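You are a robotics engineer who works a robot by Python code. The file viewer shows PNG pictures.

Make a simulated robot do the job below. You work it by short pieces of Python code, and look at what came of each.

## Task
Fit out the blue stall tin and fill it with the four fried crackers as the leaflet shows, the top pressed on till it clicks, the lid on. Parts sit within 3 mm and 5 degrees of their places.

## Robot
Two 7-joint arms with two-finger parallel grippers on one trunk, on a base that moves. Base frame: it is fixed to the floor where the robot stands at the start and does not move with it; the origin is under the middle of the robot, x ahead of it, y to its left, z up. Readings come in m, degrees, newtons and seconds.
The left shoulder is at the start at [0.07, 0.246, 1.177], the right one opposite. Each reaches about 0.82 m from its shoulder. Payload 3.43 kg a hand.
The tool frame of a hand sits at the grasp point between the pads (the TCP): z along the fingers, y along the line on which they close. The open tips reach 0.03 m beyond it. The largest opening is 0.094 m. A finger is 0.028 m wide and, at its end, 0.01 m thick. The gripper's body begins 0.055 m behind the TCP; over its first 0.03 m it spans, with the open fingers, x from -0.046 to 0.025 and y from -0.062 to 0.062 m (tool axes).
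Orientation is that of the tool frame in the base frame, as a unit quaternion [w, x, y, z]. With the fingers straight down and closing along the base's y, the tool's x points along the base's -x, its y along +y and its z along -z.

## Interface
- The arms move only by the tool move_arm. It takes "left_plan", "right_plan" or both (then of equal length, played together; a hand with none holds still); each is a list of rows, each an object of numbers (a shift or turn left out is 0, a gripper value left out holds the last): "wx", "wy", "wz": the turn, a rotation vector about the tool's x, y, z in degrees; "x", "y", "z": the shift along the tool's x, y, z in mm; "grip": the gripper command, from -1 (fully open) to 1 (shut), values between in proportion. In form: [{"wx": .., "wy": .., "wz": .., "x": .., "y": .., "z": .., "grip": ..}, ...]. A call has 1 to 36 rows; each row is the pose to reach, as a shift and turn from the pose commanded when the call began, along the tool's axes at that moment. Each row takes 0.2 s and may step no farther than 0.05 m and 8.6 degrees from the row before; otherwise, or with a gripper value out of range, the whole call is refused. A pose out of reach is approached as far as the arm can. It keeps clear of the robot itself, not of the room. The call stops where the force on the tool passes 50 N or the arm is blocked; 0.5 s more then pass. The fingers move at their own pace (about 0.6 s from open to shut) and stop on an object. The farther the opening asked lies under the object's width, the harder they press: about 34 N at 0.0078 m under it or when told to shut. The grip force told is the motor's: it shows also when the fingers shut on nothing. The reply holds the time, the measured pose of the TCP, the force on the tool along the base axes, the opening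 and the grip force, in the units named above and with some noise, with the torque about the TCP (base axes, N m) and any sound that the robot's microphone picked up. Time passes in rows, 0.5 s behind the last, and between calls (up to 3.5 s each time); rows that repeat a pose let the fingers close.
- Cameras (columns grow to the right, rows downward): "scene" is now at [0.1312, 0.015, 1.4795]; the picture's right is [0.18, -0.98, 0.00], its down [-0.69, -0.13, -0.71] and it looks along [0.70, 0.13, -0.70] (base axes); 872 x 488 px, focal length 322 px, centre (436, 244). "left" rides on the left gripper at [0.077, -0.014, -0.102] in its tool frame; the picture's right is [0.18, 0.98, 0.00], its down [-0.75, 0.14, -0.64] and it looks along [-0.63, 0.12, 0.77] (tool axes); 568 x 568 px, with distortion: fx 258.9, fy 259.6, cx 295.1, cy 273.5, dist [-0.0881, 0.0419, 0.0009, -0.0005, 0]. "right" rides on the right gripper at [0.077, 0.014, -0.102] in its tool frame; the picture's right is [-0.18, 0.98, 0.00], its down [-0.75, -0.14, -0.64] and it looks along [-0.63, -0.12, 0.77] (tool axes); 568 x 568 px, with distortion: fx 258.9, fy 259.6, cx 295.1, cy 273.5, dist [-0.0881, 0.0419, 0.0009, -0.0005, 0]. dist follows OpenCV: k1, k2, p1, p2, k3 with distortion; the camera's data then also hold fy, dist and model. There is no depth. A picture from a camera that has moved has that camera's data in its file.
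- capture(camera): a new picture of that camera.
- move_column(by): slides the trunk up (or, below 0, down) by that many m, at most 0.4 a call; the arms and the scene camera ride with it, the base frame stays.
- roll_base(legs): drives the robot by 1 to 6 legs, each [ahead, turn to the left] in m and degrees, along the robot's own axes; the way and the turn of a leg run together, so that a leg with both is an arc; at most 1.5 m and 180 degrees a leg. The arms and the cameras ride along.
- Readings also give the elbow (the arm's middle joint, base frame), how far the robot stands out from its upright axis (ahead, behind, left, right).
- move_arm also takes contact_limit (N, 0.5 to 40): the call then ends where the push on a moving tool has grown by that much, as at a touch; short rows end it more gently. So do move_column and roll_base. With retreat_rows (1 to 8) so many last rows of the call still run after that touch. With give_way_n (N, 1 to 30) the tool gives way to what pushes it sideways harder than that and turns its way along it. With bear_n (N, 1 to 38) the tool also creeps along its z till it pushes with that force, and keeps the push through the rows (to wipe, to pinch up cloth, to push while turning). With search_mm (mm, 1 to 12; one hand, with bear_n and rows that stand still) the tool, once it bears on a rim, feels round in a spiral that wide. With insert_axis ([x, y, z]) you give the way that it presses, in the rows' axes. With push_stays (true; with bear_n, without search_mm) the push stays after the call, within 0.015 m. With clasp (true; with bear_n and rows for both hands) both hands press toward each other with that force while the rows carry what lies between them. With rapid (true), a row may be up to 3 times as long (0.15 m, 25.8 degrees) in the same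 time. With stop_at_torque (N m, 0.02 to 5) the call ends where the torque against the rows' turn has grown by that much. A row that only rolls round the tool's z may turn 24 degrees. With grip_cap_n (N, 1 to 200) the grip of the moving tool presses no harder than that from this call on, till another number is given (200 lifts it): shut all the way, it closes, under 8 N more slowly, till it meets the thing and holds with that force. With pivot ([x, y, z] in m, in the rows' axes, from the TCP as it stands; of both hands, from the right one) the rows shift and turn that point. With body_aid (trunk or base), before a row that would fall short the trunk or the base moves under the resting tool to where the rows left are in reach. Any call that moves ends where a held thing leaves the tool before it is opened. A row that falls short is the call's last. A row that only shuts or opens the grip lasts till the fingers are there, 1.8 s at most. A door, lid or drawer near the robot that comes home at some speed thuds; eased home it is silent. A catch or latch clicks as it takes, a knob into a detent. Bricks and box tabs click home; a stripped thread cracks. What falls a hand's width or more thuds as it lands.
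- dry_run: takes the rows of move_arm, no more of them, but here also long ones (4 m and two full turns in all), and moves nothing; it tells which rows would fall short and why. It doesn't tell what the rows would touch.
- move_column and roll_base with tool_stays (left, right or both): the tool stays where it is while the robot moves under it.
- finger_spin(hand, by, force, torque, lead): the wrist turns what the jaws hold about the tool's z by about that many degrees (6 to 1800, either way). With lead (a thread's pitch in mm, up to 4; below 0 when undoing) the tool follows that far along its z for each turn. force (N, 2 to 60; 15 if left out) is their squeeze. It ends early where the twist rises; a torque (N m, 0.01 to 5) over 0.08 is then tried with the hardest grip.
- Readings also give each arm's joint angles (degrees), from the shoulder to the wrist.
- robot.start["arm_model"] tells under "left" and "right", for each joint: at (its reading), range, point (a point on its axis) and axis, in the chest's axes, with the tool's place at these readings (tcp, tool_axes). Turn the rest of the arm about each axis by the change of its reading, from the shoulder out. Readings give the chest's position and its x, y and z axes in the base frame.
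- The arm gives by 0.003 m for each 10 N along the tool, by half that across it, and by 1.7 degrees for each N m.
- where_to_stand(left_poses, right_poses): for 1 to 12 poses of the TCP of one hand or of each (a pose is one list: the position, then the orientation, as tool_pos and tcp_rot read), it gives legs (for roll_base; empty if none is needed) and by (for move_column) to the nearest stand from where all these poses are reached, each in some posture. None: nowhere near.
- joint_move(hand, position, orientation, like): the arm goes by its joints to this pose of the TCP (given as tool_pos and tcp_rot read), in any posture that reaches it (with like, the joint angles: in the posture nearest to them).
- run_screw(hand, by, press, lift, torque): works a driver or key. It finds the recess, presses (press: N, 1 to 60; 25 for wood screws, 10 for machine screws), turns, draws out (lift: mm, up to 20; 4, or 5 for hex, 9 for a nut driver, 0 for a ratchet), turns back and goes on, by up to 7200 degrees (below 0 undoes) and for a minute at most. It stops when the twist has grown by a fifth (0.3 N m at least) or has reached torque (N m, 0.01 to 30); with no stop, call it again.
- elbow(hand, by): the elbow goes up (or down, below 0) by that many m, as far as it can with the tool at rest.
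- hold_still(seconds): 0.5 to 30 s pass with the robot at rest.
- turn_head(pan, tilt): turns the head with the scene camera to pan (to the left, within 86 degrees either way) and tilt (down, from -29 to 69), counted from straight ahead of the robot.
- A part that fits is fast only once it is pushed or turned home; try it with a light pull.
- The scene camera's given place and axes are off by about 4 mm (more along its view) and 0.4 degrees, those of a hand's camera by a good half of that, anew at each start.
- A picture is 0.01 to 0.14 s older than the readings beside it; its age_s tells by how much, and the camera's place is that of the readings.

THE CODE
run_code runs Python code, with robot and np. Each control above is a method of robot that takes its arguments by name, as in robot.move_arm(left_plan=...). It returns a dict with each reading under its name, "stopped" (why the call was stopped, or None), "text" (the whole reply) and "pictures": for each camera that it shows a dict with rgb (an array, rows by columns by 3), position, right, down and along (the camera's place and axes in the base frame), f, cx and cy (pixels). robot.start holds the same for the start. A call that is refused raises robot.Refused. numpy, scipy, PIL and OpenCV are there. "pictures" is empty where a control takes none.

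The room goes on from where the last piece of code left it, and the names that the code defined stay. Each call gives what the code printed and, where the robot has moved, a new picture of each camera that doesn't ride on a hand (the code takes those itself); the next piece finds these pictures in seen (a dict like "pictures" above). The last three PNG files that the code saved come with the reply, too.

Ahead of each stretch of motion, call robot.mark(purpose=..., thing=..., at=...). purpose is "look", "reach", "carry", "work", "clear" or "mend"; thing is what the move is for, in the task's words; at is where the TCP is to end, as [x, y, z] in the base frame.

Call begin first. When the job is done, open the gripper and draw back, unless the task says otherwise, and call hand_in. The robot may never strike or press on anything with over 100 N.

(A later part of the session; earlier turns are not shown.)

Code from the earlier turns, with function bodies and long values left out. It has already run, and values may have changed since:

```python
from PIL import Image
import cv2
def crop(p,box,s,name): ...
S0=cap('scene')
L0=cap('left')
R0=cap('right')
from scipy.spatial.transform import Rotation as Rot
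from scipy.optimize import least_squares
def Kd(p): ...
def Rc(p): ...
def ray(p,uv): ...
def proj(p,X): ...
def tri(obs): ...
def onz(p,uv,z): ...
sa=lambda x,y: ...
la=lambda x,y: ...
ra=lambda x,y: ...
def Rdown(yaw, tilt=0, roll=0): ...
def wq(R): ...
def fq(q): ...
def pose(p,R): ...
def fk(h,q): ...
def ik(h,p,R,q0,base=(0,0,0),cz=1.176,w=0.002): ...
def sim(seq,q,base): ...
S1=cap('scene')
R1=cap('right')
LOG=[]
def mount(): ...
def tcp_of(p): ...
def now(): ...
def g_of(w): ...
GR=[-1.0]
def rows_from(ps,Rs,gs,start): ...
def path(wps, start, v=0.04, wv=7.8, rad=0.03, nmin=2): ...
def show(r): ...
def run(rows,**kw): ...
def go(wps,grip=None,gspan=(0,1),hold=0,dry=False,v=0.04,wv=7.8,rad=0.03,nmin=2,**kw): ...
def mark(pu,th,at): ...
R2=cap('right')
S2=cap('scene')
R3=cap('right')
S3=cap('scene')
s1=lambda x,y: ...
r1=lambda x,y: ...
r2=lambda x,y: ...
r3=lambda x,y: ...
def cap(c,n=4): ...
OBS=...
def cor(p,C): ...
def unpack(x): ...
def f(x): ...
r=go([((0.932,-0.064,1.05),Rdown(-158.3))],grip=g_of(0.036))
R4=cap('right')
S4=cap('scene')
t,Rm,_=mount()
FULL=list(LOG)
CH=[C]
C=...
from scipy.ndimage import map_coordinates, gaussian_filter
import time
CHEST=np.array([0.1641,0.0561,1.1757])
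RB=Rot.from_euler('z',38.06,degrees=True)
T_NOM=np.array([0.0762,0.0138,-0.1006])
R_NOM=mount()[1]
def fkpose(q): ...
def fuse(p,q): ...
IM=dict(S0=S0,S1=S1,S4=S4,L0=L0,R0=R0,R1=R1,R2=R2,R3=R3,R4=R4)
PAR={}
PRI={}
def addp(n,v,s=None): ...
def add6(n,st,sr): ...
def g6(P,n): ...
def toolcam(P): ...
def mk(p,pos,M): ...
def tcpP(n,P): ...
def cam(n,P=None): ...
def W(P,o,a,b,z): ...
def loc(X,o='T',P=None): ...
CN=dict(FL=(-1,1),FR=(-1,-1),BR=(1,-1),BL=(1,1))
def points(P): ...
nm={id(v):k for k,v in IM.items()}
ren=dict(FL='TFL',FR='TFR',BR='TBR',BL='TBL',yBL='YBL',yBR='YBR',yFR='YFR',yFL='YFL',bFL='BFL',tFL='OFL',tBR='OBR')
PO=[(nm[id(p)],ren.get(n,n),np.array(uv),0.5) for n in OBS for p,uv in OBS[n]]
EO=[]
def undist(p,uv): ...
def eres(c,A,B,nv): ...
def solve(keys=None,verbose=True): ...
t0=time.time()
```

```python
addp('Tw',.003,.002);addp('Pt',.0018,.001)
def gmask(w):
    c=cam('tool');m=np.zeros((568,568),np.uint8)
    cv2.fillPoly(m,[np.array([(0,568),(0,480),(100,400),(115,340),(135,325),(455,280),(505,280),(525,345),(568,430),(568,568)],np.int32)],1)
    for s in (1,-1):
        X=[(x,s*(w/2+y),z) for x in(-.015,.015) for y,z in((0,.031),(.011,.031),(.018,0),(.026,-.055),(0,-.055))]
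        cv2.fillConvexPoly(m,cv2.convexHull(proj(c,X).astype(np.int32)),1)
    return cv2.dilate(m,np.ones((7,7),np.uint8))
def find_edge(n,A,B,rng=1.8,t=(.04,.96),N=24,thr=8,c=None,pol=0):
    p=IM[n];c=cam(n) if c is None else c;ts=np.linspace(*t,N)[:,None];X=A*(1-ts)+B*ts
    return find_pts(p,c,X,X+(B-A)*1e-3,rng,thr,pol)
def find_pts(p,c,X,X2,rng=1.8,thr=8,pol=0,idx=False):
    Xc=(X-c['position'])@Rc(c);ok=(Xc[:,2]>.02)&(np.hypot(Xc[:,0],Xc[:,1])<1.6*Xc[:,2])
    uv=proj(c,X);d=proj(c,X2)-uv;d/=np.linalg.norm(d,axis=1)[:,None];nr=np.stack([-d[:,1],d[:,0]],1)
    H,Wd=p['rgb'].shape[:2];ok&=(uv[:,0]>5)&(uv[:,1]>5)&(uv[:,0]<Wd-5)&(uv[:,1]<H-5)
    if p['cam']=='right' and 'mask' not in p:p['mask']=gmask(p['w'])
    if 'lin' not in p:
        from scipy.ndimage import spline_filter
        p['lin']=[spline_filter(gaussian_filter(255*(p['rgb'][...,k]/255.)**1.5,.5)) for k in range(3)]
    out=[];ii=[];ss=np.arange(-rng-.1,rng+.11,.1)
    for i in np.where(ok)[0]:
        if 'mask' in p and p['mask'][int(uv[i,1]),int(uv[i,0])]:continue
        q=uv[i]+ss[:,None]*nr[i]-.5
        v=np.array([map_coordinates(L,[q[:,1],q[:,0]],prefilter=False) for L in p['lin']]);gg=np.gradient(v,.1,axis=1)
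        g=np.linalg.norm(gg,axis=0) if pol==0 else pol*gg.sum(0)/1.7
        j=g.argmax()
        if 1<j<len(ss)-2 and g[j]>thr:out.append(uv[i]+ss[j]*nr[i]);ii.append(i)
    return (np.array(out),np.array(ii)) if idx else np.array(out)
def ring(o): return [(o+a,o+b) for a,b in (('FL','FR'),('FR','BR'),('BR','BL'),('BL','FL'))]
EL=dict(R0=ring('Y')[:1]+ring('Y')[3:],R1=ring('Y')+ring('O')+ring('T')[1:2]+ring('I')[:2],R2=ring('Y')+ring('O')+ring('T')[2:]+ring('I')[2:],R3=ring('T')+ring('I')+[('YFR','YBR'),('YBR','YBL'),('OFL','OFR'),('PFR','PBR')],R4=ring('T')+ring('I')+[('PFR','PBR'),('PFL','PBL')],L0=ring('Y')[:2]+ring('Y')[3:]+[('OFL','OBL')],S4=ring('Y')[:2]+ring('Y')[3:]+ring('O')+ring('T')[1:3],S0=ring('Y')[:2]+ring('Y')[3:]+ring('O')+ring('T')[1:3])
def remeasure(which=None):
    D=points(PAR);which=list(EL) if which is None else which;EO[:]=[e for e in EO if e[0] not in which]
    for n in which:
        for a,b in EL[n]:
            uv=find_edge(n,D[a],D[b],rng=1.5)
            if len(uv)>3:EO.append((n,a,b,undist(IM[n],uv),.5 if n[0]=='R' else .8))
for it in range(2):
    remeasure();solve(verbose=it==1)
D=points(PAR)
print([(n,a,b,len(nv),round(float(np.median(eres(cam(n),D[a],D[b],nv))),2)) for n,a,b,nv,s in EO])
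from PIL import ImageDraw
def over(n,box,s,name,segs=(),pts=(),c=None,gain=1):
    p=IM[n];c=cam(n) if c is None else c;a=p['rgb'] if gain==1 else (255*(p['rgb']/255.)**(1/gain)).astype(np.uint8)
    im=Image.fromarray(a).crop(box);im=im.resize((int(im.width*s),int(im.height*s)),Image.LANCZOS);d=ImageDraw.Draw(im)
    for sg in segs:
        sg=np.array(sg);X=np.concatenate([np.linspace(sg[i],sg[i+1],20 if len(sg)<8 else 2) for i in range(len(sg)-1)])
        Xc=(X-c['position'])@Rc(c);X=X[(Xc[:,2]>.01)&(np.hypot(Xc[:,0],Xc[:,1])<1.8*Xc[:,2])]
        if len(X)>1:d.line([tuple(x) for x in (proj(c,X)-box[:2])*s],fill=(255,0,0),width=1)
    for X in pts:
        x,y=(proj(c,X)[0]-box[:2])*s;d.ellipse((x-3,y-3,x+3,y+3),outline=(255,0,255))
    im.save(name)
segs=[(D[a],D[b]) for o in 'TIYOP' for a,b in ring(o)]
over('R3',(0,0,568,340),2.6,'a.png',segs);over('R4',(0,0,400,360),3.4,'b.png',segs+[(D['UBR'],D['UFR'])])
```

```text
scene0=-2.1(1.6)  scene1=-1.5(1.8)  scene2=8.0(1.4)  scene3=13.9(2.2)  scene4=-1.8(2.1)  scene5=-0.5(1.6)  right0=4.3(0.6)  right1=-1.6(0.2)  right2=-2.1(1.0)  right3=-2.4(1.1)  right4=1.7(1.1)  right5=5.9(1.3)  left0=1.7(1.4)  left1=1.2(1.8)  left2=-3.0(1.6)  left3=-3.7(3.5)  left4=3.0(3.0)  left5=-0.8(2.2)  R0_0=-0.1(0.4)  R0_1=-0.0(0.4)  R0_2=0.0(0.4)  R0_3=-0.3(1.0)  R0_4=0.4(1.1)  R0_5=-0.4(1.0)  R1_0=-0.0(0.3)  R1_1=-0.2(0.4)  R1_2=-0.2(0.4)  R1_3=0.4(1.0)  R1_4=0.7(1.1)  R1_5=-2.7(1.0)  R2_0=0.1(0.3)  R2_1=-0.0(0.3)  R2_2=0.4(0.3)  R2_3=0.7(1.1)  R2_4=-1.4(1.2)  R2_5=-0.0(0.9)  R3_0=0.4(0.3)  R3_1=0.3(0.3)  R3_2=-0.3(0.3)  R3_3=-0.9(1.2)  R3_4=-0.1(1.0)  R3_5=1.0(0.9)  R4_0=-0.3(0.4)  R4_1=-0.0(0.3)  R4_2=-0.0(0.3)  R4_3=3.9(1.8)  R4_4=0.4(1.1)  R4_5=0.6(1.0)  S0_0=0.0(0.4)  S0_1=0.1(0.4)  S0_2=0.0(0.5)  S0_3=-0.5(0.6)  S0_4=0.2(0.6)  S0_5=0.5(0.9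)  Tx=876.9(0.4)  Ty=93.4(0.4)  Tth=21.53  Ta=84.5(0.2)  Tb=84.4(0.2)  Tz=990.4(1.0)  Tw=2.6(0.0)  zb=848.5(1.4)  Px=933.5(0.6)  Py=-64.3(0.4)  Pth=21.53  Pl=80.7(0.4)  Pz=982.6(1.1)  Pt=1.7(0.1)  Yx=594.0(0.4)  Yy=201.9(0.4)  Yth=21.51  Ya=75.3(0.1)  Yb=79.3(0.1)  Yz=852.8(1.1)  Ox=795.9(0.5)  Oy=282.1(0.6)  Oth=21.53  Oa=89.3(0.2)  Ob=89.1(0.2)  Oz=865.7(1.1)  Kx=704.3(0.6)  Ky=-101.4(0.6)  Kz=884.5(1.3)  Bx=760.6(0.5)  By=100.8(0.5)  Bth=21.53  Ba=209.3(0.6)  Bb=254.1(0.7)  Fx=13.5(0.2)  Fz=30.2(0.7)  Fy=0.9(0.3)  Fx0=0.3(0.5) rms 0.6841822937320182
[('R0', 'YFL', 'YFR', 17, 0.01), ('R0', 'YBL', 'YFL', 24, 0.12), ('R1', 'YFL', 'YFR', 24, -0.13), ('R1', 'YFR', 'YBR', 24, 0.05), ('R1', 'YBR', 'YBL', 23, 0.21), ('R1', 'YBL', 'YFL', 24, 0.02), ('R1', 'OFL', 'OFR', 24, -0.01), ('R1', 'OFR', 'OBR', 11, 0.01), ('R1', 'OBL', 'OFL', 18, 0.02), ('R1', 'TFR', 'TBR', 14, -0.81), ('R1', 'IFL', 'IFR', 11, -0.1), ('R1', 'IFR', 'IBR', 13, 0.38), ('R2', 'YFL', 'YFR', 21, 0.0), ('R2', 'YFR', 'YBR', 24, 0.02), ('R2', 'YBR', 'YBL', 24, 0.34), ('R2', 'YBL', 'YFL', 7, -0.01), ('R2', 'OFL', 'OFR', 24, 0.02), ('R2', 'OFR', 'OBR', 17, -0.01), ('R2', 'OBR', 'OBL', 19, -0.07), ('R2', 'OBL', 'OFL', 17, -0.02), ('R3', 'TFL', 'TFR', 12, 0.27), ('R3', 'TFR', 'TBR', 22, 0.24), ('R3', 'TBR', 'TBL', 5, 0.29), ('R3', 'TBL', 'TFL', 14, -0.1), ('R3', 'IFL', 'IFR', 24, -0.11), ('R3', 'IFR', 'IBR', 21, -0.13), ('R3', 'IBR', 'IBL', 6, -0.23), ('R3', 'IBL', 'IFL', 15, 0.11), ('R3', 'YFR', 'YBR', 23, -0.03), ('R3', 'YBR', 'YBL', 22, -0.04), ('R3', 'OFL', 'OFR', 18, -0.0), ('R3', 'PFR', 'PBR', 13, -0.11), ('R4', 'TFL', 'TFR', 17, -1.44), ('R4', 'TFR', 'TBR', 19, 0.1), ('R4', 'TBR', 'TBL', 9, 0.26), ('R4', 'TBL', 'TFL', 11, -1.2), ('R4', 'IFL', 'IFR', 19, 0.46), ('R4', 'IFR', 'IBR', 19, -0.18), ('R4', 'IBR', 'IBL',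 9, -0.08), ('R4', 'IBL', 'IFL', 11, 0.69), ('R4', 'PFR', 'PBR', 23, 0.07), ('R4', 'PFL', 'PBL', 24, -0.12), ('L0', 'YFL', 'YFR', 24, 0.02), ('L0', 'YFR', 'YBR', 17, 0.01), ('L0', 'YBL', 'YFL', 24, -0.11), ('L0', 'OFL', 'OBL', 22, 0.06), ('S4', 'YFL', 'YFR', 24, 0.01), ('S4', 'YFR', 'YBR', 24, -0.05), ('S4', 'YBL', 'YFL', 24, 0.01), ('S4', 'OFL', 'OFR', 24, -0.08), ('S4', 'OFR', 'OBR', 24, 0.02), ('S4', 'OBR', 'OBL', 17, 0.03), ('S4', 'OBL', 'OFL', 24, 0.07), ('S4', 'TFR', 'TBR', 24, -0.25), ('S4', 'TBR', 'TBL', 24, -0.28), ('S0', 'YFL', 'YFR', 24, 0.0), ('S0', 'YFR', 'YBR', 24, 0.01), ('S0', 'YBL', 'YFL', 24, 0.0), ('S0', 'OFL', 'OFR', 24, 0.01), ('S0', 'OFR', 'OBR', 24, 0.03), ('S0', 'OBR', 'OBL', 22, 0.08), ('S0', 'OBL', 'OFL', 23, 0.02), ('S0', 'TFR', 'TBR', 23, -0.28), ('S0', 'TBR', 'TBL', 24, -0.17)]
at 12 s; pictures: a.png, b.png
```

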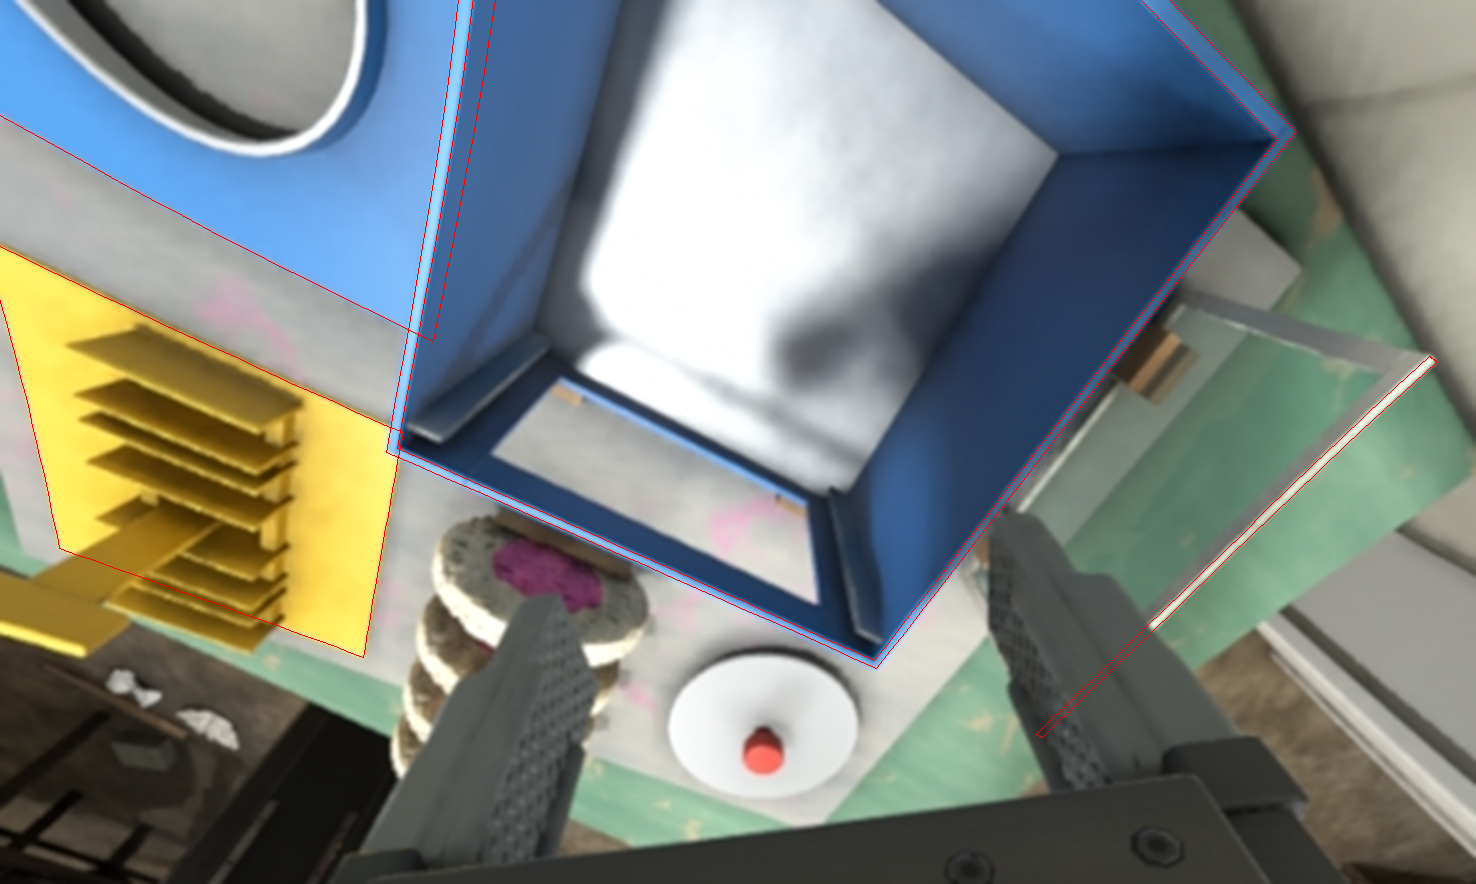

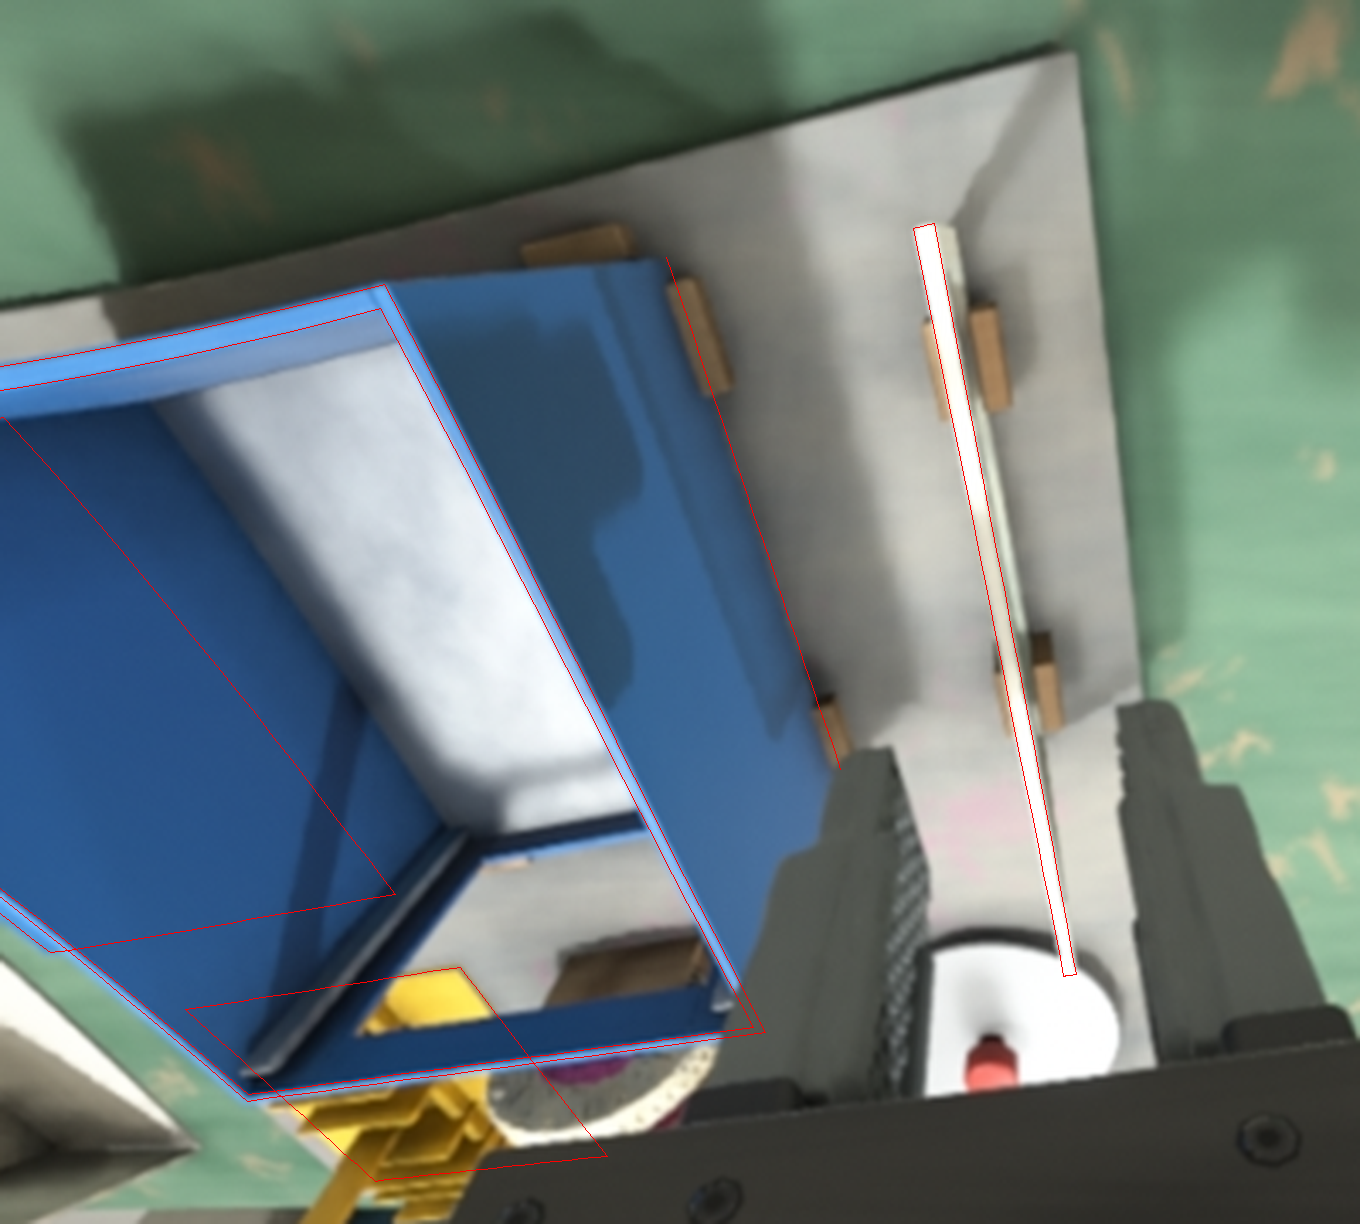

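```python
_points=points
for k,v in dict(Tf=.852,Wb=.06,Wz1=.96,Wz0=.875,Ra=.074,Rb=.07,Rz=.98).items():addp(k,v)
def points(P):
    D=_points(P)
    for k,(i,j) in CN.items():D['G'+k]=W(P,'T',i*(P['Ta']-P['Tw']),j*(P['Tb']-P['Tw']),P['Tf'])
    for k,j in (('L',1),('R',-1)):
        D['W1'+k]=W(P,'T',-P['Ta']+P['Tw'],j*P['Wb'],P['Wz1']);D['W0'+k]=W(P,'T',-P['Ta']+P['Tw'],j*P['Wb'],P['Wz0'])
        D['V1'+k]=W(P,'T',-P['Ta'],j*P['Wb'],P['Wz1'])
        D['Ri'+k]=W(P,'T',-P['Ra'],j*P['Rb'],P['Rz']);D['Ro'+k]=W(P,'T',-P['Ra'],j*(P['Tb']-P['Tw']),P['Rz'])
    return D
for n,k,uv,s in [('R3','W1L',(135+645/12,115+715/12),.5),('R3','W1R',(290+308/12,175+702/12),.5),('R3','W0L',(135+968/12,115+353/12),.5),('R3','W0R',(290+250/12,175+210/12),.5),
  ('R3','RiL',(135+425/12,115+657/12),.4),('R3','RoL',(135+260/12,115+580/12),.4),('R3','RiR',(290+472/12,175+808/12),.4),('R3','RoR',(290+594/12,175+865/12),.4),
  ('R3','GBR',(1059/2.6,154/2.6),.4),('R4','W1L',(354/3.4,1036/3.4),.5),('S1','V1L',(380+388/9,160+689/9),.5),('S1','V1R',(380+857/9,160+555/9),.5),('R4','RoL',(243/3.4,1076/3.4),.6),('R4','RiL',(277/3.4,1072/3.4),.6)]:PO.append((n,k,np.array(uv),s))
EL['R4']=[('TFR','TBR'),('TBR','TBL'),('IFR','IBR'),('IBR','IBL'),('PFR','PBR'),('PFL','PBL'),('BFR','BBR'),('GBR','GBL'),('W1L','W1R')]
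EL['R3']+= [('GFR','GBR'),('GBR','GBL'),('W1L','W1R'),('W0L','W0R')]
EL['R1']=ring('Y')+ring('O')+ring('I')[:2]+[('BFL','BFR')]
for it in range(3):
    remeasure();solve(verbose=it==2)
D=points(PAR)
print([(n,a,b,len(nv),round(float(np.median(eres(cam(n),D[a],D[b],nv))),2)) for n,a,b,nv,s in EO if n in('R3','R4')])
print([(n,k,np.round(proj(cam(n),D[k])[0]-uv,1)) for n,k,uv,s in PO if n in('R3','R4','tool')])
segs=[(D[a],D[b]) for o in 'TIP' for a,b in ring(o)]+[(D['RiL'],D['RoL']),(D['RiR'],D['RoR']),(D['W1L'],D['W1R'])]
over('R4',(40,230,230,340),7.5,'b.png',segs,gain=1.4)
```

```text
scene0=-2.4(1.6)  scene1=-1.3(1.8)  scene2=7.7(1.3)  scene3=13.4(2.1)  scene4=-1.4(2.1)  scene5=-0.8(1.6)  right0=3.3(0.5)  right1=-1.7(0.2)  right2=-1.9(1.0)  right3=1.1(0.9)  right4=1.6(1.0)  right5=5.9(1.3)  left0=1.7(1.4)  left1=0.4(1.8)  left2=-3.0(1.6)  left3=-4.2(3.6)  left4=3.7(3.0)  left5=-0.8(2.2)  R0_0=-0.0(0.4)  R0_1=-0.0(0.4)  R0_2=0.1(0.4)  R0_3=-0.2(1.0)  R0_4=-0.0(1.0)  R0_5=-0.4(1.0)  R1_0=0.0(0.3)  R1_1=-0.1(0.4)  R1_2=-0.0(0.3)  R1_3=1.0(1.1)  R1_4=0.2(1.0)  R1_5=-2.2(1.0)  R2_0=-0.0(0.3)  R2_1=-0.0(0.3)  R2_2=0.2(0.3)  R2_3=0.1(1.0)  R2_4=-1.5(1.2)  R2_5=0.5(0.9)  R3_0=0.3(0.3)  R3_1=0.2(0.3)  R3_2=-0.3(0.3)  R3_3=-0.0(0.9)  R3_4=0.1(1.0)  R3_5=1.4(0.9)  R4_0=-0.3(0.4)  R4_1=-0.0(0.3)  R4_2=-0.0(0.3)  R4_3=2.3(1.7)  R4_4=-0.8(1.0)  R4_5=-0.3(0.9)  S0_0=0.0(0.4)  S0_1=0.1(0.4)  S0_2=-0.0(0.5)  S0_3=-0.5(0.6)  S0_4=0.2(0.6)  S0_5=0.5(0.9)  Tx=876.7(0.4)  Ty=93.2(0.4)  Tth=21.57  Ta=84.5(0.2)  Tb=84.5(0.2)  Tz=989.9(1.0)  Tw=2.7(0.0)  zb=847.5(1.3)  Px=933.5(0.6)  Py=-64.4(0.4)  Pth=21.49  Pl=80.5(0.4)  Pz=981.9(1.0)  Pt=1.7(0.1)  Yx=593.7(0.4)  Yy=202.0(0.4)  Yth=21.54  Ya=75.4(0.1)  Yb=79.3(0.1)  Yz=852.1(1.0)  Ox=795.6(0.5)  Oy=282.3(0.6)  Oth=21.53  Oa=89.2(0.2)  Ob=89.1(0.2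)  Oz=865.0(1.0)  Kx=704.3(0.6)  Ky=-101.5(0.6)  Kz=883.5(1.3)  Bx=760.7(0.4)  By=100.9(0.4)  Bth=21.47  Ba=209.8(0.4)  Bb=254.2(0.5)  Fx=13.4(0.2)  Fz=30.1(0.7)  Fy=0.7(0.3)  Fx0=0.1(0.4)  Tf=852.7(1.2)  Wb=61.4(0.3)  Wz1=968.6(1.0)  Wz0=871.6(1.2)  Ra=76.2(0.3)  Rb=71.2(0.3)  Rz=985.5(1.1) rms 0.5467487639997143
[('R3', 'TFL', 'TFR', 17, 0.2), ('R3', 'TFR', 'TBR', 22, 0.15), ('R3', 'TBR', 'TBL', 5, 0.2), ('R3', 'TBL', 'TFL', 14, -0.21), ('R3', 'IFL', 'IFR', 24, -0.1), ('R3', 'IFR', 'IBR', 21, -0.01), ('R3', 'IBR', 'IBL', 6, -0.04), ('R3', 'IBL', 'IFL', 15, 0.22), ('R3', 'YFR', 'YBR', 23, 0.01), ('R3', 'YBR', 'YBL', 22, 0.0), ('R3', 'OFL', 'OFR', 18, 0.0), ('R3', 'PFR', 'PBR', 13, -0.13), ('R3', 'GFR', 'GBR', 15, 0.1), ('R3', 'GBR', 'GBL', 12, -0.11), ('R3', 'W1L', 'W1R', 24, 0.0), ('R3', 'W0L', 'W0R', 24, 0.0), ('R4', 'TFR', 'TBR', 19, 0.0), ('R4', 'TBR', 'TBL', 9, 0.09), ('R4', 'IFR', 'IBR', 19, -0.1), ('R4', 'IBR', 'IBL', 9, 0.09), ('R4', 'PFR', 'PBR', 23, 0.03), ('R4', 'PFL', 'PBL', 24, -0.09), ('R4', 'BFR', 'BBR', 10, -0.05), ('R4', 'GBR', 'GBL', 13, -0.27), ('R4', 'W1L', 'W1R', 22, -0.0)]
[('R3', 'TFL', array([-0.5,  0.7])), ('R3', 'TFR', array([-0.7,  0.3])), ('R3', 'TBR', array([ 0.3, -0.4])), ('R3', 'pB', array([-0.1,  0.2])), ('R3', 'knob', array([0.3, 0.9])), ('R3', 'YFR', array([-0.3,  0.5])), ('R4', 'TBR', array([-0.8, -0.1])), ('R4', 'TFL', array([-1.6,  0.7])), ('R4', 'pB', array([ 0.2, -0.2])), ('R4', 'BBR', array([-0.4, -0.1])), ('R3', 'BBR', array([-0.1,  0.2])), ('tool', 'Fon-', array([0. , 0.4])), ('tool', 'Fof-', array([-0.1,  0.4])), ('tool', 'Fon+', array([ 0.2, -0.5])), ('tool', 'Fof+', array([-0.2, -0.2])), ('tool', 'Fhn-', array([ 0.3, -0. ])), ('tool', 'Fhf-', array([0.3, 0. ])), ('tool', 'Fhn+', array([-0.3,  0.2])), ('R3', 'W1L', array([-0.1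,  0. ])), ('R3', 'W1R', array([ 0.2, -0.3])), ('R3', 'W0L', array([0.2, 0.7])), ('R3', 'W0R', array([-0.4,  0.4])), ('R3', 'RiL', array([0.4, 0.2])), ('R3', 'RoL', array([-0.1,  0.2])), ('R3', 'RiR', array([0.3, 0.2])), ('R3', 'RoR', array([-0.2,  0. ])), ('R3', 'GBR', array([-0.1,  0.1])), ('R4', 'W1L', array([-2.4,  0.3])), ('R4', 'RoL', array([ 0.1, -0.6])), ('R4', 'RiL', array([-1.1, -0.7]))]
at 12 s; pictures: b.png
```

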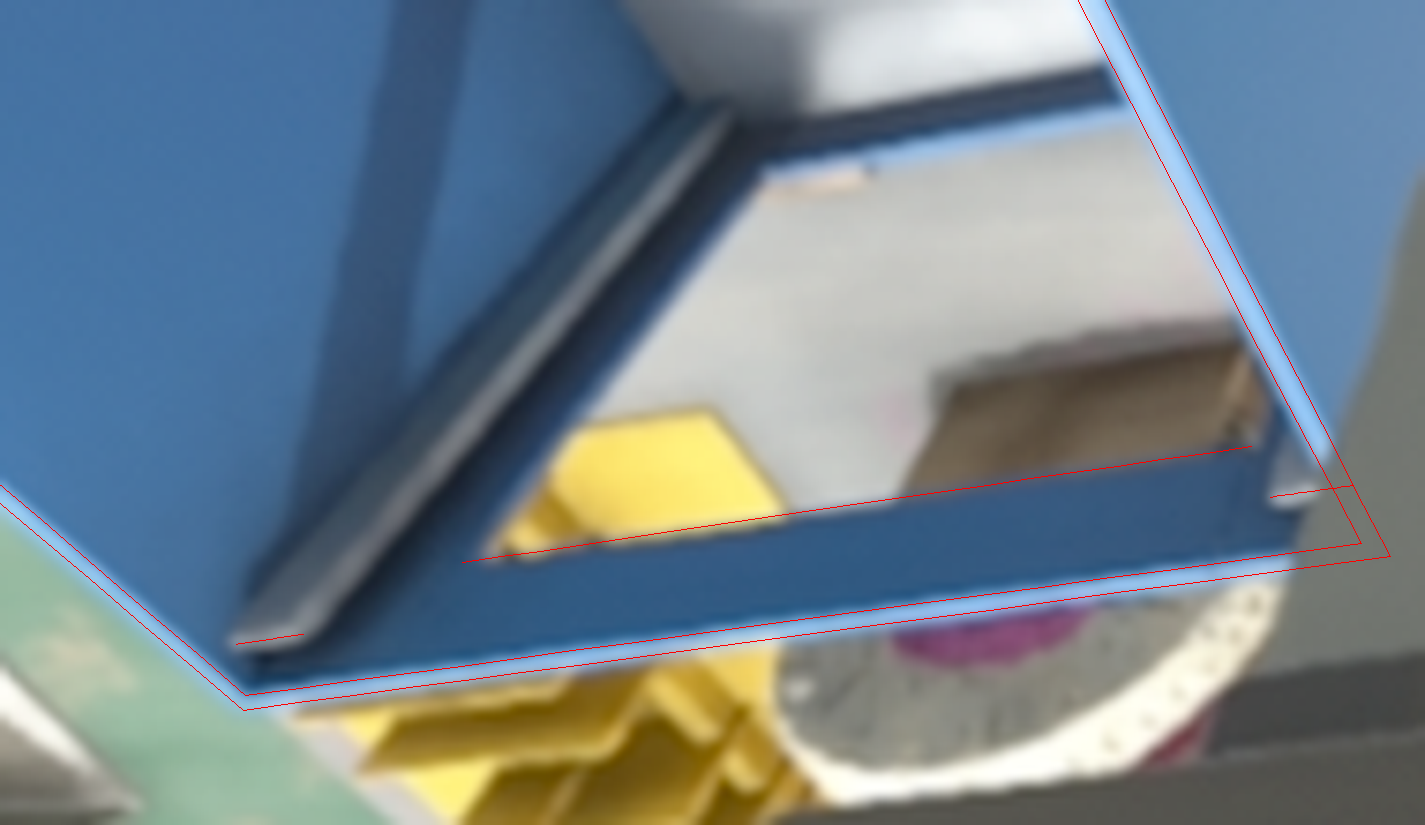

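```python
CMD=[CH[-1]];LAST=[r];TH=21.54
def actual():
    p=robot.capture(camera='right')['pictures']['right'];return fuse(p,LAST[0]['right_joint angles'])
def run(rows,**kw):
    r=robot.move_arm(right_plan=rows,**kw);show(r);LAST[0]=r;w=rows[-1];p,R=CMD[0]
    CMD[0]=(p+R.apply([w.get(k,0)/1000 for k in 'xyz']),R*Rot.from_rotvec([w.get('w'+k,0) for k in 'xyz'],degrees=True))
    for w in rows:
        if 'grip' in w:GR[0]=w['grip']
    a=actual();print('  actual',a[0],'tin frame',loc(a[0])*1000,'err mm',(a[0]-CMD[0][0])*1000,'deg',np.degrees((a[1]*CMD[0][1].inv()).as_rotvec()),'chest',r['chest position'],r['trunk travel left (down, up)'])
    if r['stopped'] or 'bear_n' in kw or np.linalg.norm(a[0]-CMD[0][0])>0.004: CMD[0]=a;print('  (CMD reset)')
    return r
def go(wps,grip=None,gspan=(0,1),hold=0,dry=False,v=0.04,wv=7.8,rad=0.03,nmin=2,then=None,**kw):
    st=CMD[0];ps,Rs=path(wps,st,v,wv,rad,nmin);n=len(ps)
    if grip is None: gs=[None]*n
    else: gs=[GR[0]+(grip-GR[0])*float(np.clip(((i+1)/n-gspan[0])/(gspan[1]-gspan[0]),0,1)) for i in range(n)]
    rows=rows_from(ps,Rs,gs,st);rows+= [rows[-1]]*hold
    if then is not None: rows.append(dict(rows[-1],grip=then))
    if dry:
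        print(len(rows),robot.dry_run(right_plan=rows)['text']);print(np.array([loc(p)*1000 for p in ps]).round(0).tolist());return
    return run(rows,**kw)
def shot(n,reg=True):
    p=cap('right');p['tcp']=fuse(p,LAST[0]['right_joint angles']);p['w']=LAST[0]['right_gripper_width'];p['cmd']=CMD[0];IM[n]=p;add6(n+'_',.0004,.0012);return p
def sshot(n): IM[n]=cap('scene');return IM[n]
def Tp(a,b,z): return W(PAR,'T',a/1000,b/1000,z/1000)
mark('reach','the window pane',(0.9335,-0.0644,1.002))
r=go([((0.9335,-0.0644,1.002),Rdown(TH-180))],v=0.025,hold=1,then=1.0,grip_cap_n=25)
shot('R5');sshot('S5');crop(IM['R5'],(0,0,568,400),2.5,'a.png')
```

```text
t 15.4 stop None pos [0.933, -0.0636, 1.003] F [0.0, 0.4, -0.4] T [0.05, 0.01, 0.01] w 0.0021 gf 22.0 q [123.9, 62.8, 39.4, 63.3, 83.8, 95.2, -20.5]
  >> right_mean force: [-0.15, 0.07, -0.04]
  >> right joints allow a turn about the tool's z of: [190.0, -150.0]
  actual [ 0.934  -0.0645  1.0022] tin frame [  -4.7085 -167.7695 1002.2024] err mm [ 0.5347 -0.1058  0.2024] deg [ 0.2828 -0.1319  0.0682] chest [0.1637, 0.0561, 1.1772] [-0.757, 0.083]
at 15 s; pictures: scene, a.png
```

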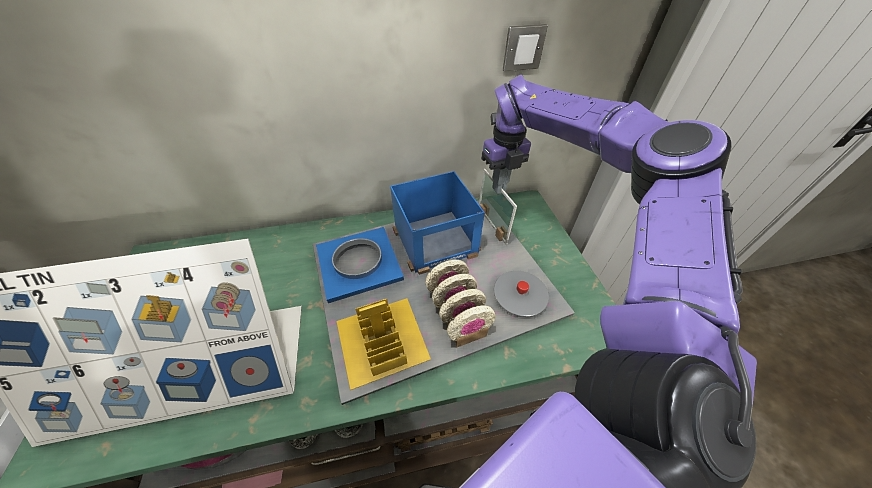

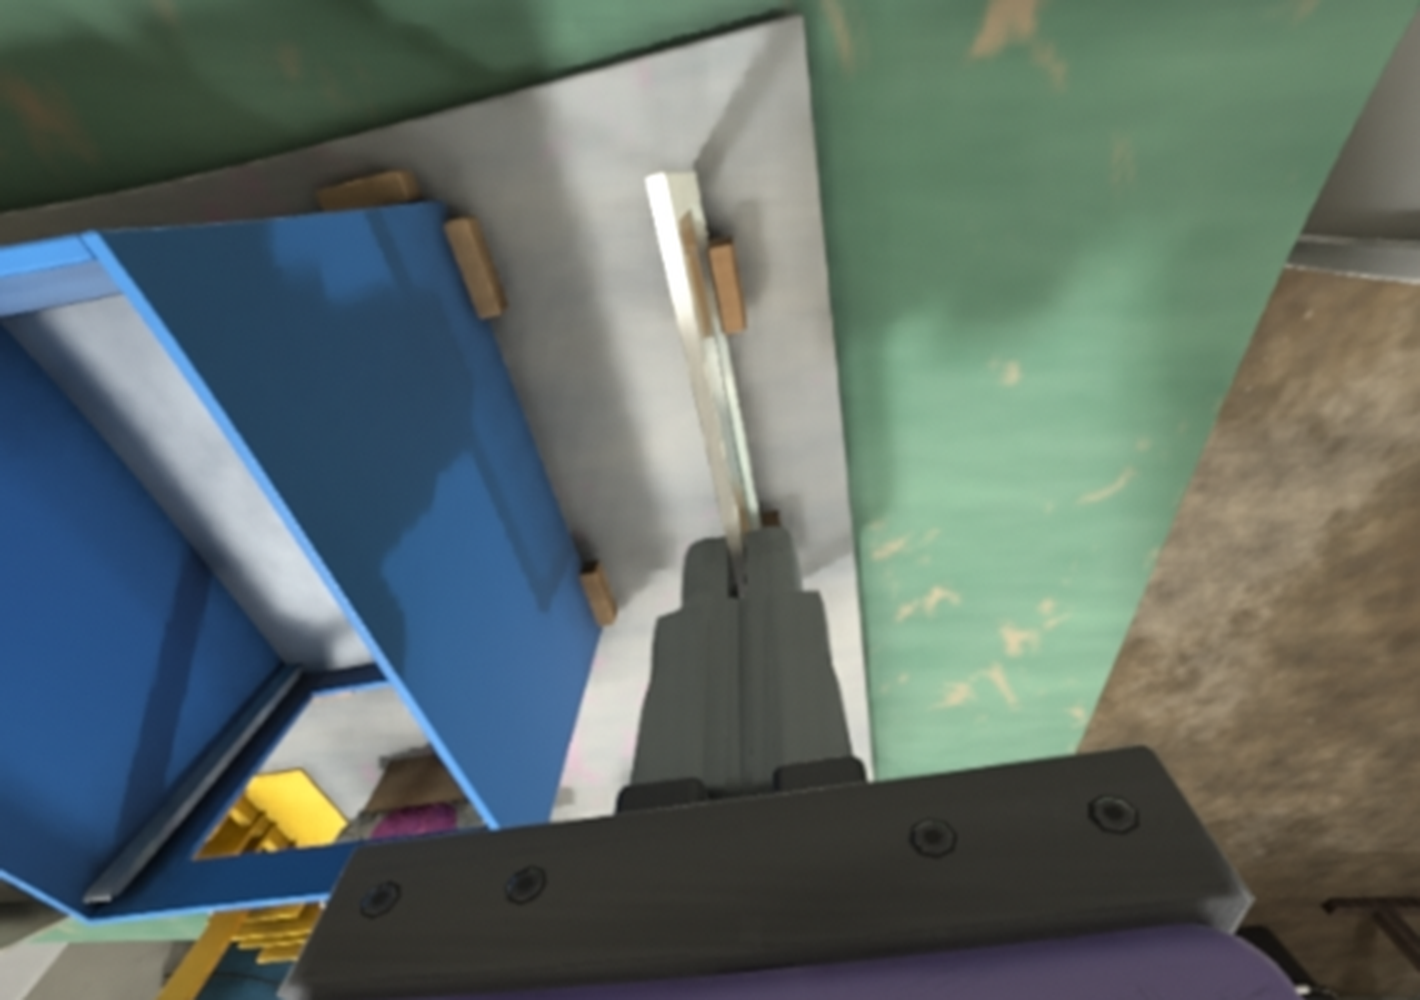

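```python
tgt=Tp(-79.5,0,1152)
wps=[((0.9335,-0.0644,1.10),Rdown(TH-180)),(Tp(-15,-160,1175),Rdown(TH-168)),(Tp(-72,-20,1172),Rdown(TH-98)),(tgt,Rdown(TH-90))]
go(wps,dry=True)
mark('carry','the window pane',Tp(-79.5,0,1022))
r=go(wps,hold=2)
shot('R6');sshot('S6');crop(IM['R6'],(0,0,568,400),2.5,'a.png');crop(IM['S6'],(380,130,510,280),8,'b.png')
```

```text
17 every row is in reach
[[-5.0, -167.0, 1014.0], [-5.0, -167.0, 1044.0], [-5.0, -167.0, 1082.0], [-8.0, -165.0, 1121.0], [-13.0, -161.0, 1157.0], [-18.0, -151.0, 1174.0], [-25.0, -137.0, 1174.0], [-31.0, -122.0, 1174.0], [-37.0, -107.0, 1174.0], [-43.0, -92.0, 1174.0], [-49.0, -77.0, 1173.0], [-55.0, -62.0, 1173.0], [-61.0, -47.0, 1173.0], [-67.0, -32.0, 1172.0], [-74.0, -15.0, 1166.0], [-78.0, -4.0, 1156.0], [-80.0, -0.0, 1152.0]]
t 19.5 stop None pos [0.8031, 0.0629, 1.1524] F [0.6, 0.6, -0.1] T [0.05, -0.01, -0.01] w 0.0021 gf 21.0 q [148.1, 55.2, 38.5, 88.4, 82.1, 112.7, -91.0]
  >> right_mean force: [-0.27, -0.09, -0.59]
  >> right joints allow a turn about the tool's z of: [260.0, -80.0]
  actual [0.8029 0.0642 1.1526] tin frame [ -79.3184    0.1558 1152.5966] err mm [0.1116 0.2116 0.5966] deg [-0.2321  0.1794 -0.0067] chest [0.1639, 0.0561, 1.1772] [-0.757, 0.083]
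at 20 s; pictures: scene, a.png, b.png
```

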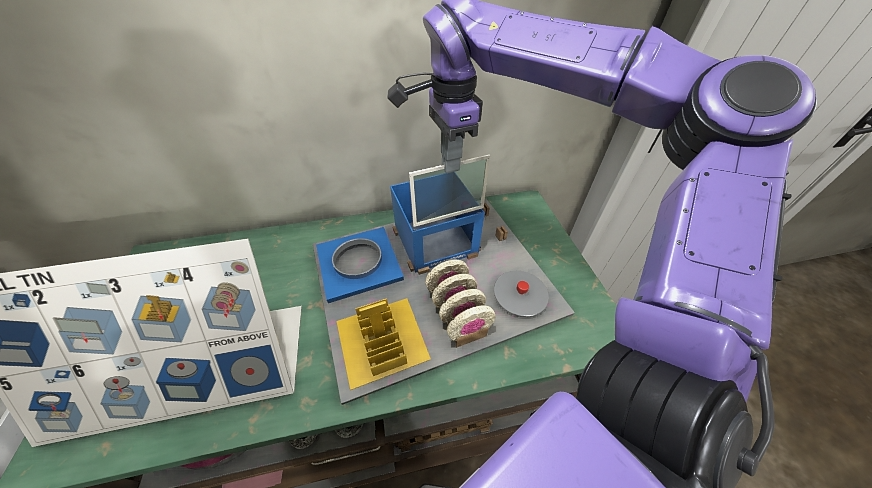

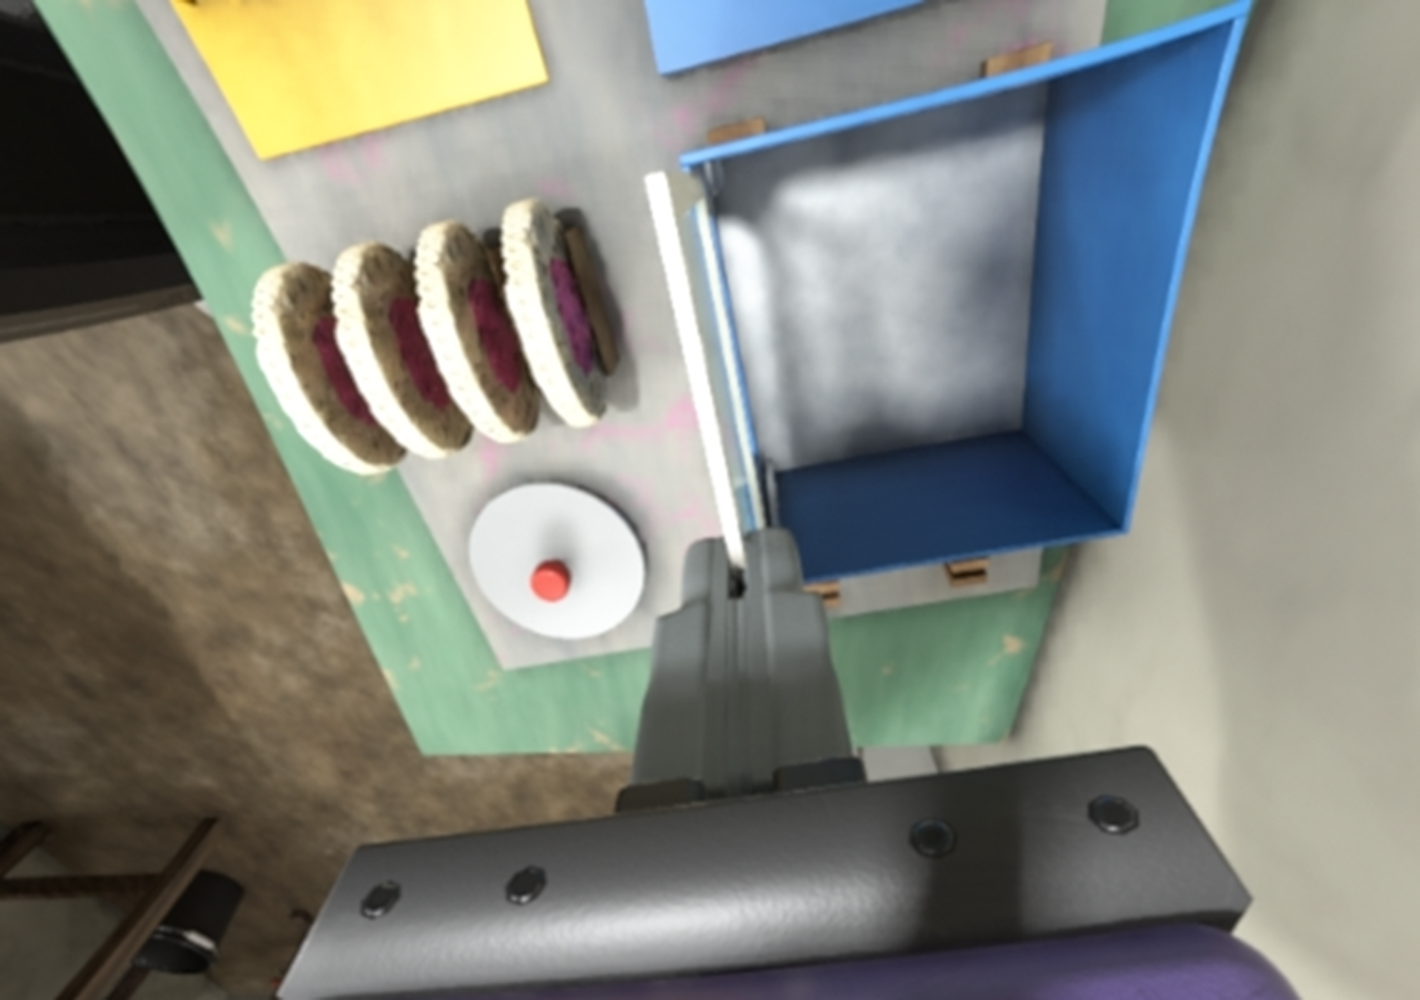

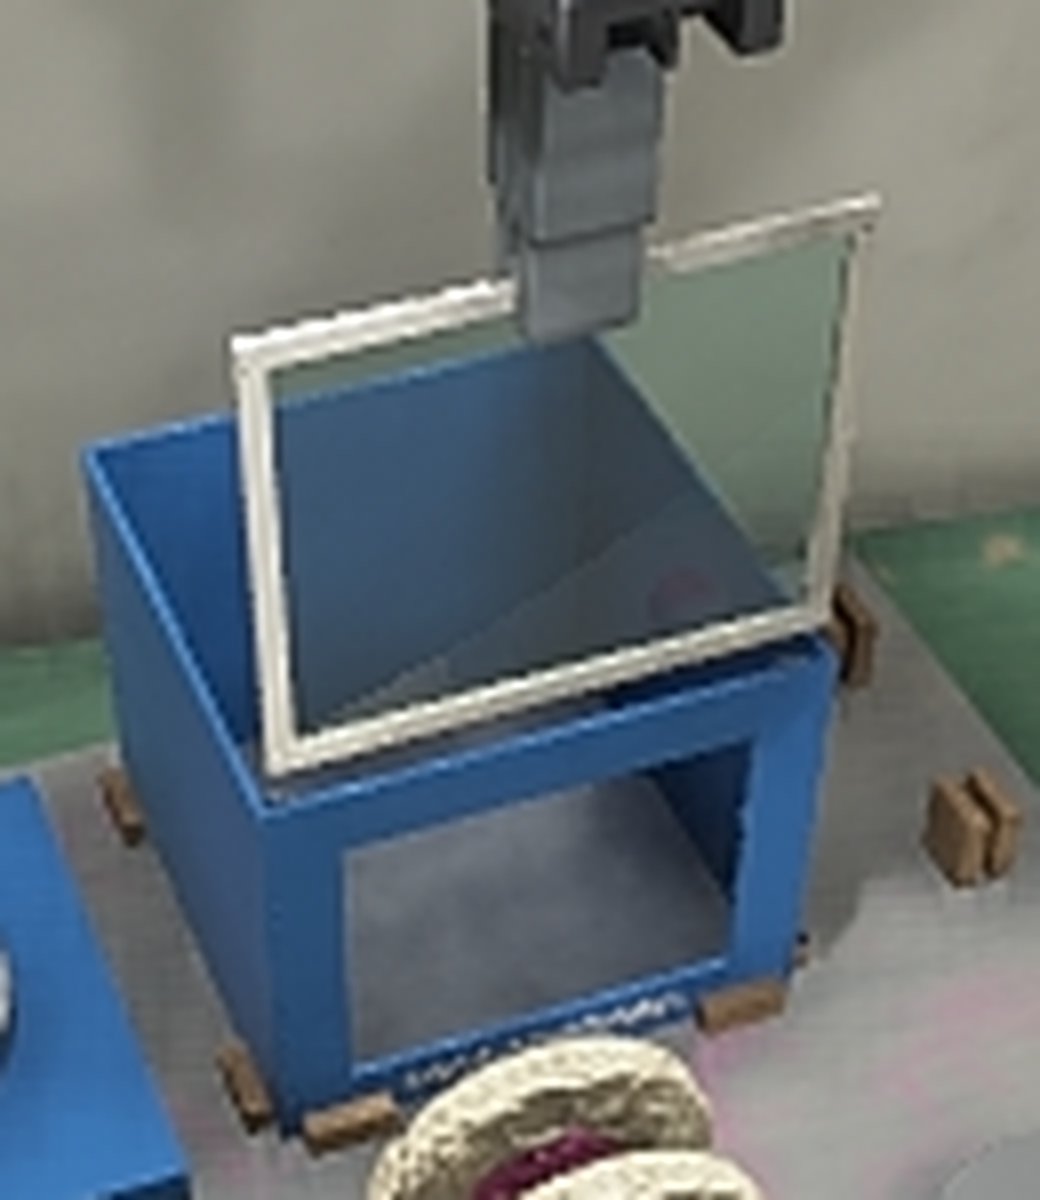

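```python
EL['R6']=ring('T')[1:]+ring('I')[1:]+[('YFL','YFR'),('YFR','YBR'),('YBR','YBL'),('OFR','OBR'),('OFL','OFR'),('GFR','GBR'),('GBR','GBL')]
EL['R5']=ring('T')+ring('I')+[('BFR','BBR'),('W1L','W1R')]
for it in range(2):
    remeasure();solve(verbose=it==1)
D=points(PAR)
print([(n,a,b,len(nv),round(float(np.median(eres(cam(n),D[a],D[b],nv))),2)) for n,a,b,nv,s in EO if n in('R5','R6')])
segs=[(D[a],D[b]) for o in 'TI' for a,b in ring(o)]+[(D['RiL'],D['RoL']),(D['RiR'],D['RoR'])]
over('R6',(250,50,310,110),16,'a.png',segs+[(Tp(-77.8,80.5,998),Tp(-77.8,-80.5,998))])
crop(IM['R6'],(250,50,310,110),16,'b.png');crop(IM['R6'],(275,170,335,230),16,'c.png')
```

```text
scene0=-2.4(1.6)  scene1=-1.3(1.8)  scene2=7.7(1.3)  scene3=13.4(2.1)  scene4=-1.3(2.1)  scene5=-1.0(1.5)  right0=3.3(0.5)  right1=-1.7(0.2)  right2=-1.8(1.0)  right3=1.0(0.8)  right4=1.1(0.9)  right5=6.3(1.1)  left0=1.6(1.4)  left1=0.4(1.8)  left2=-3.0(1.6)  left3=-4.1(3.5)  left4=3.7(3.0)  left5=-0.8(2.2)  R0_0=-0.1(0.4)  R0_1=-0.0(0.4)  R0_2=0.1(0.4)  R0_3=-0.1(1.0)  R0_4=0.2(1.0)  R0_5=0.0(1.0)  R1_0=-0.0(0.3)  R1_1=-0.2(0.4)  R1_2=-0.0(0.3)  R1_3=0.9(1.1)  R1_4=0.4(0.9)  R1_5=-1.6(0.9)  R2_0=-0.1(0.3)  R2_1=-0.0(0.3)  R2_2=0.3(0.3)  R2_3=0.0(1.0)  R2_4=-1.4(1.2)  R2_5=1.2(0.9)  R3_0=0.3(0.3)  R3_1=0.3(0.2)  R3_2=-0.1(0.2)  R3_3=-0.2(0.8)  R3_4=-0.5(0.9)  R3_5=2.3(0.8)  R4_0=-0.2(0.3)  R4_1=-0.1(0.3)  R4_2=0.2(0.3)  R4_3=1.9(1.3)  R4_4=-1.2(1.0)  R4_5=0.1(0.9)  S0_0=0.0(0.4)  S0_1=0.2(0.4)  S0_2=-0.0(0.5)  S0_3=-0.5(0.6)  S0_4=0.2(0.6)  S0_5=0.5(0.9)  Tx=876.6(0.3)  Ty=93.2(0.4)  Tth=21.58  Ta=84.7(0.2)  Tb=84.7(0.2)  Tz=989.9(1.0)  Tw=2.8(0.0)  zb=847.3(1.3)  Px=933.6(0.5)  Py=-64.5(0.3)  Pth=21.48  Pl=80.5(0.4)  Pz=981.9(1.0)  Pt=1.7(0.1)  Yx=593.7(0.4)  Yy=201.9(0.4)  Yth=21.55  Ya=75.4(0.1)  Yb=79.3(0.1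)  Yz=852.1(1.0)  Ox=795.5(0.5)  Oy=282.2(0.5)  Oth=21.54  Oa=89.2(0.2)  Ob=89.1(0.1)  Oz=865.0(1.0)  Kx=704.3(0.6)  Ky=-101.6(0.6)  Kz=883.5(1.3)  Bx=760.8(0.4)  By=100.7(0.4)  Bth=21.47  Ba=209.8(0.4)  Bb=254.3(0.5)  Fx=13.4(0.2)  Fz=30.1(0.7)  Fy=0.7(0.2)  Fx0=0.1(0.4)  Tf=853.0(1.0)  Wb=61.5(0.3)  Wz1=968.6(1.0)  Wz0=871.5(1.1)  Ra=76.2(0.3)  Rb=71.2(0.3)  Rz=985.5(1.1)  R5_0=-0.1(0.3)  R5_1=0.3(0.3)  R5_2=-0.1(0.3)  R5_3=0.1(1.0)  R5_4=0.5(1.0)  R5_5=-1.0(1.0)  R6_0=0.2(0.3)  R6_1=-0.2(0.3)  R6_2=-0.4(0.3)  R6_3=-0.4(0.9)  R6_4=0.5(0.9)  R6_5=-1.2(0.8) rms 0.5389361607548576
[('R6', 'TFR', 'TBR', 16, -0.09), ('R6', 'TBR', 'TBL', 24, 0.17), ('R6', 'TBL', 'TFL', 23, 0.08), ('R6', 'IFR', 'IBR', 11, 0.03), ('R6', 'IBR', 'IBL', 24, -0.21), ('R6', 'IBL', 'IFL', 24, -0.05), ('R6', 'YFL', 'YFR', 7, 0.07), ('R6', 'YFR', 'YBR', 24, 0.02), ('R6', 'OFR', 'OBR', 14, -0.0), ('R6', 'GFR', 'GBR', 18, 0.02), ('R6', 'GBR', 'GBL', 23, 0.07), ('R5', 'TFR', 'TBR', 18, -0.03), ('R5', 'IFL', 'IFR', 10, 0.01), ('R5', 'IFR', 'IBR', 18, 0.01), ('R5', 'IBL', 'IFL', 4, -0.01), ('R5', 'BFR', 'BBR', 11, -0.01), ('R5', 'W1L', 'W1R', 8, 0.14)]
at 20 s; pictures: a.png, b.png, c.png
```

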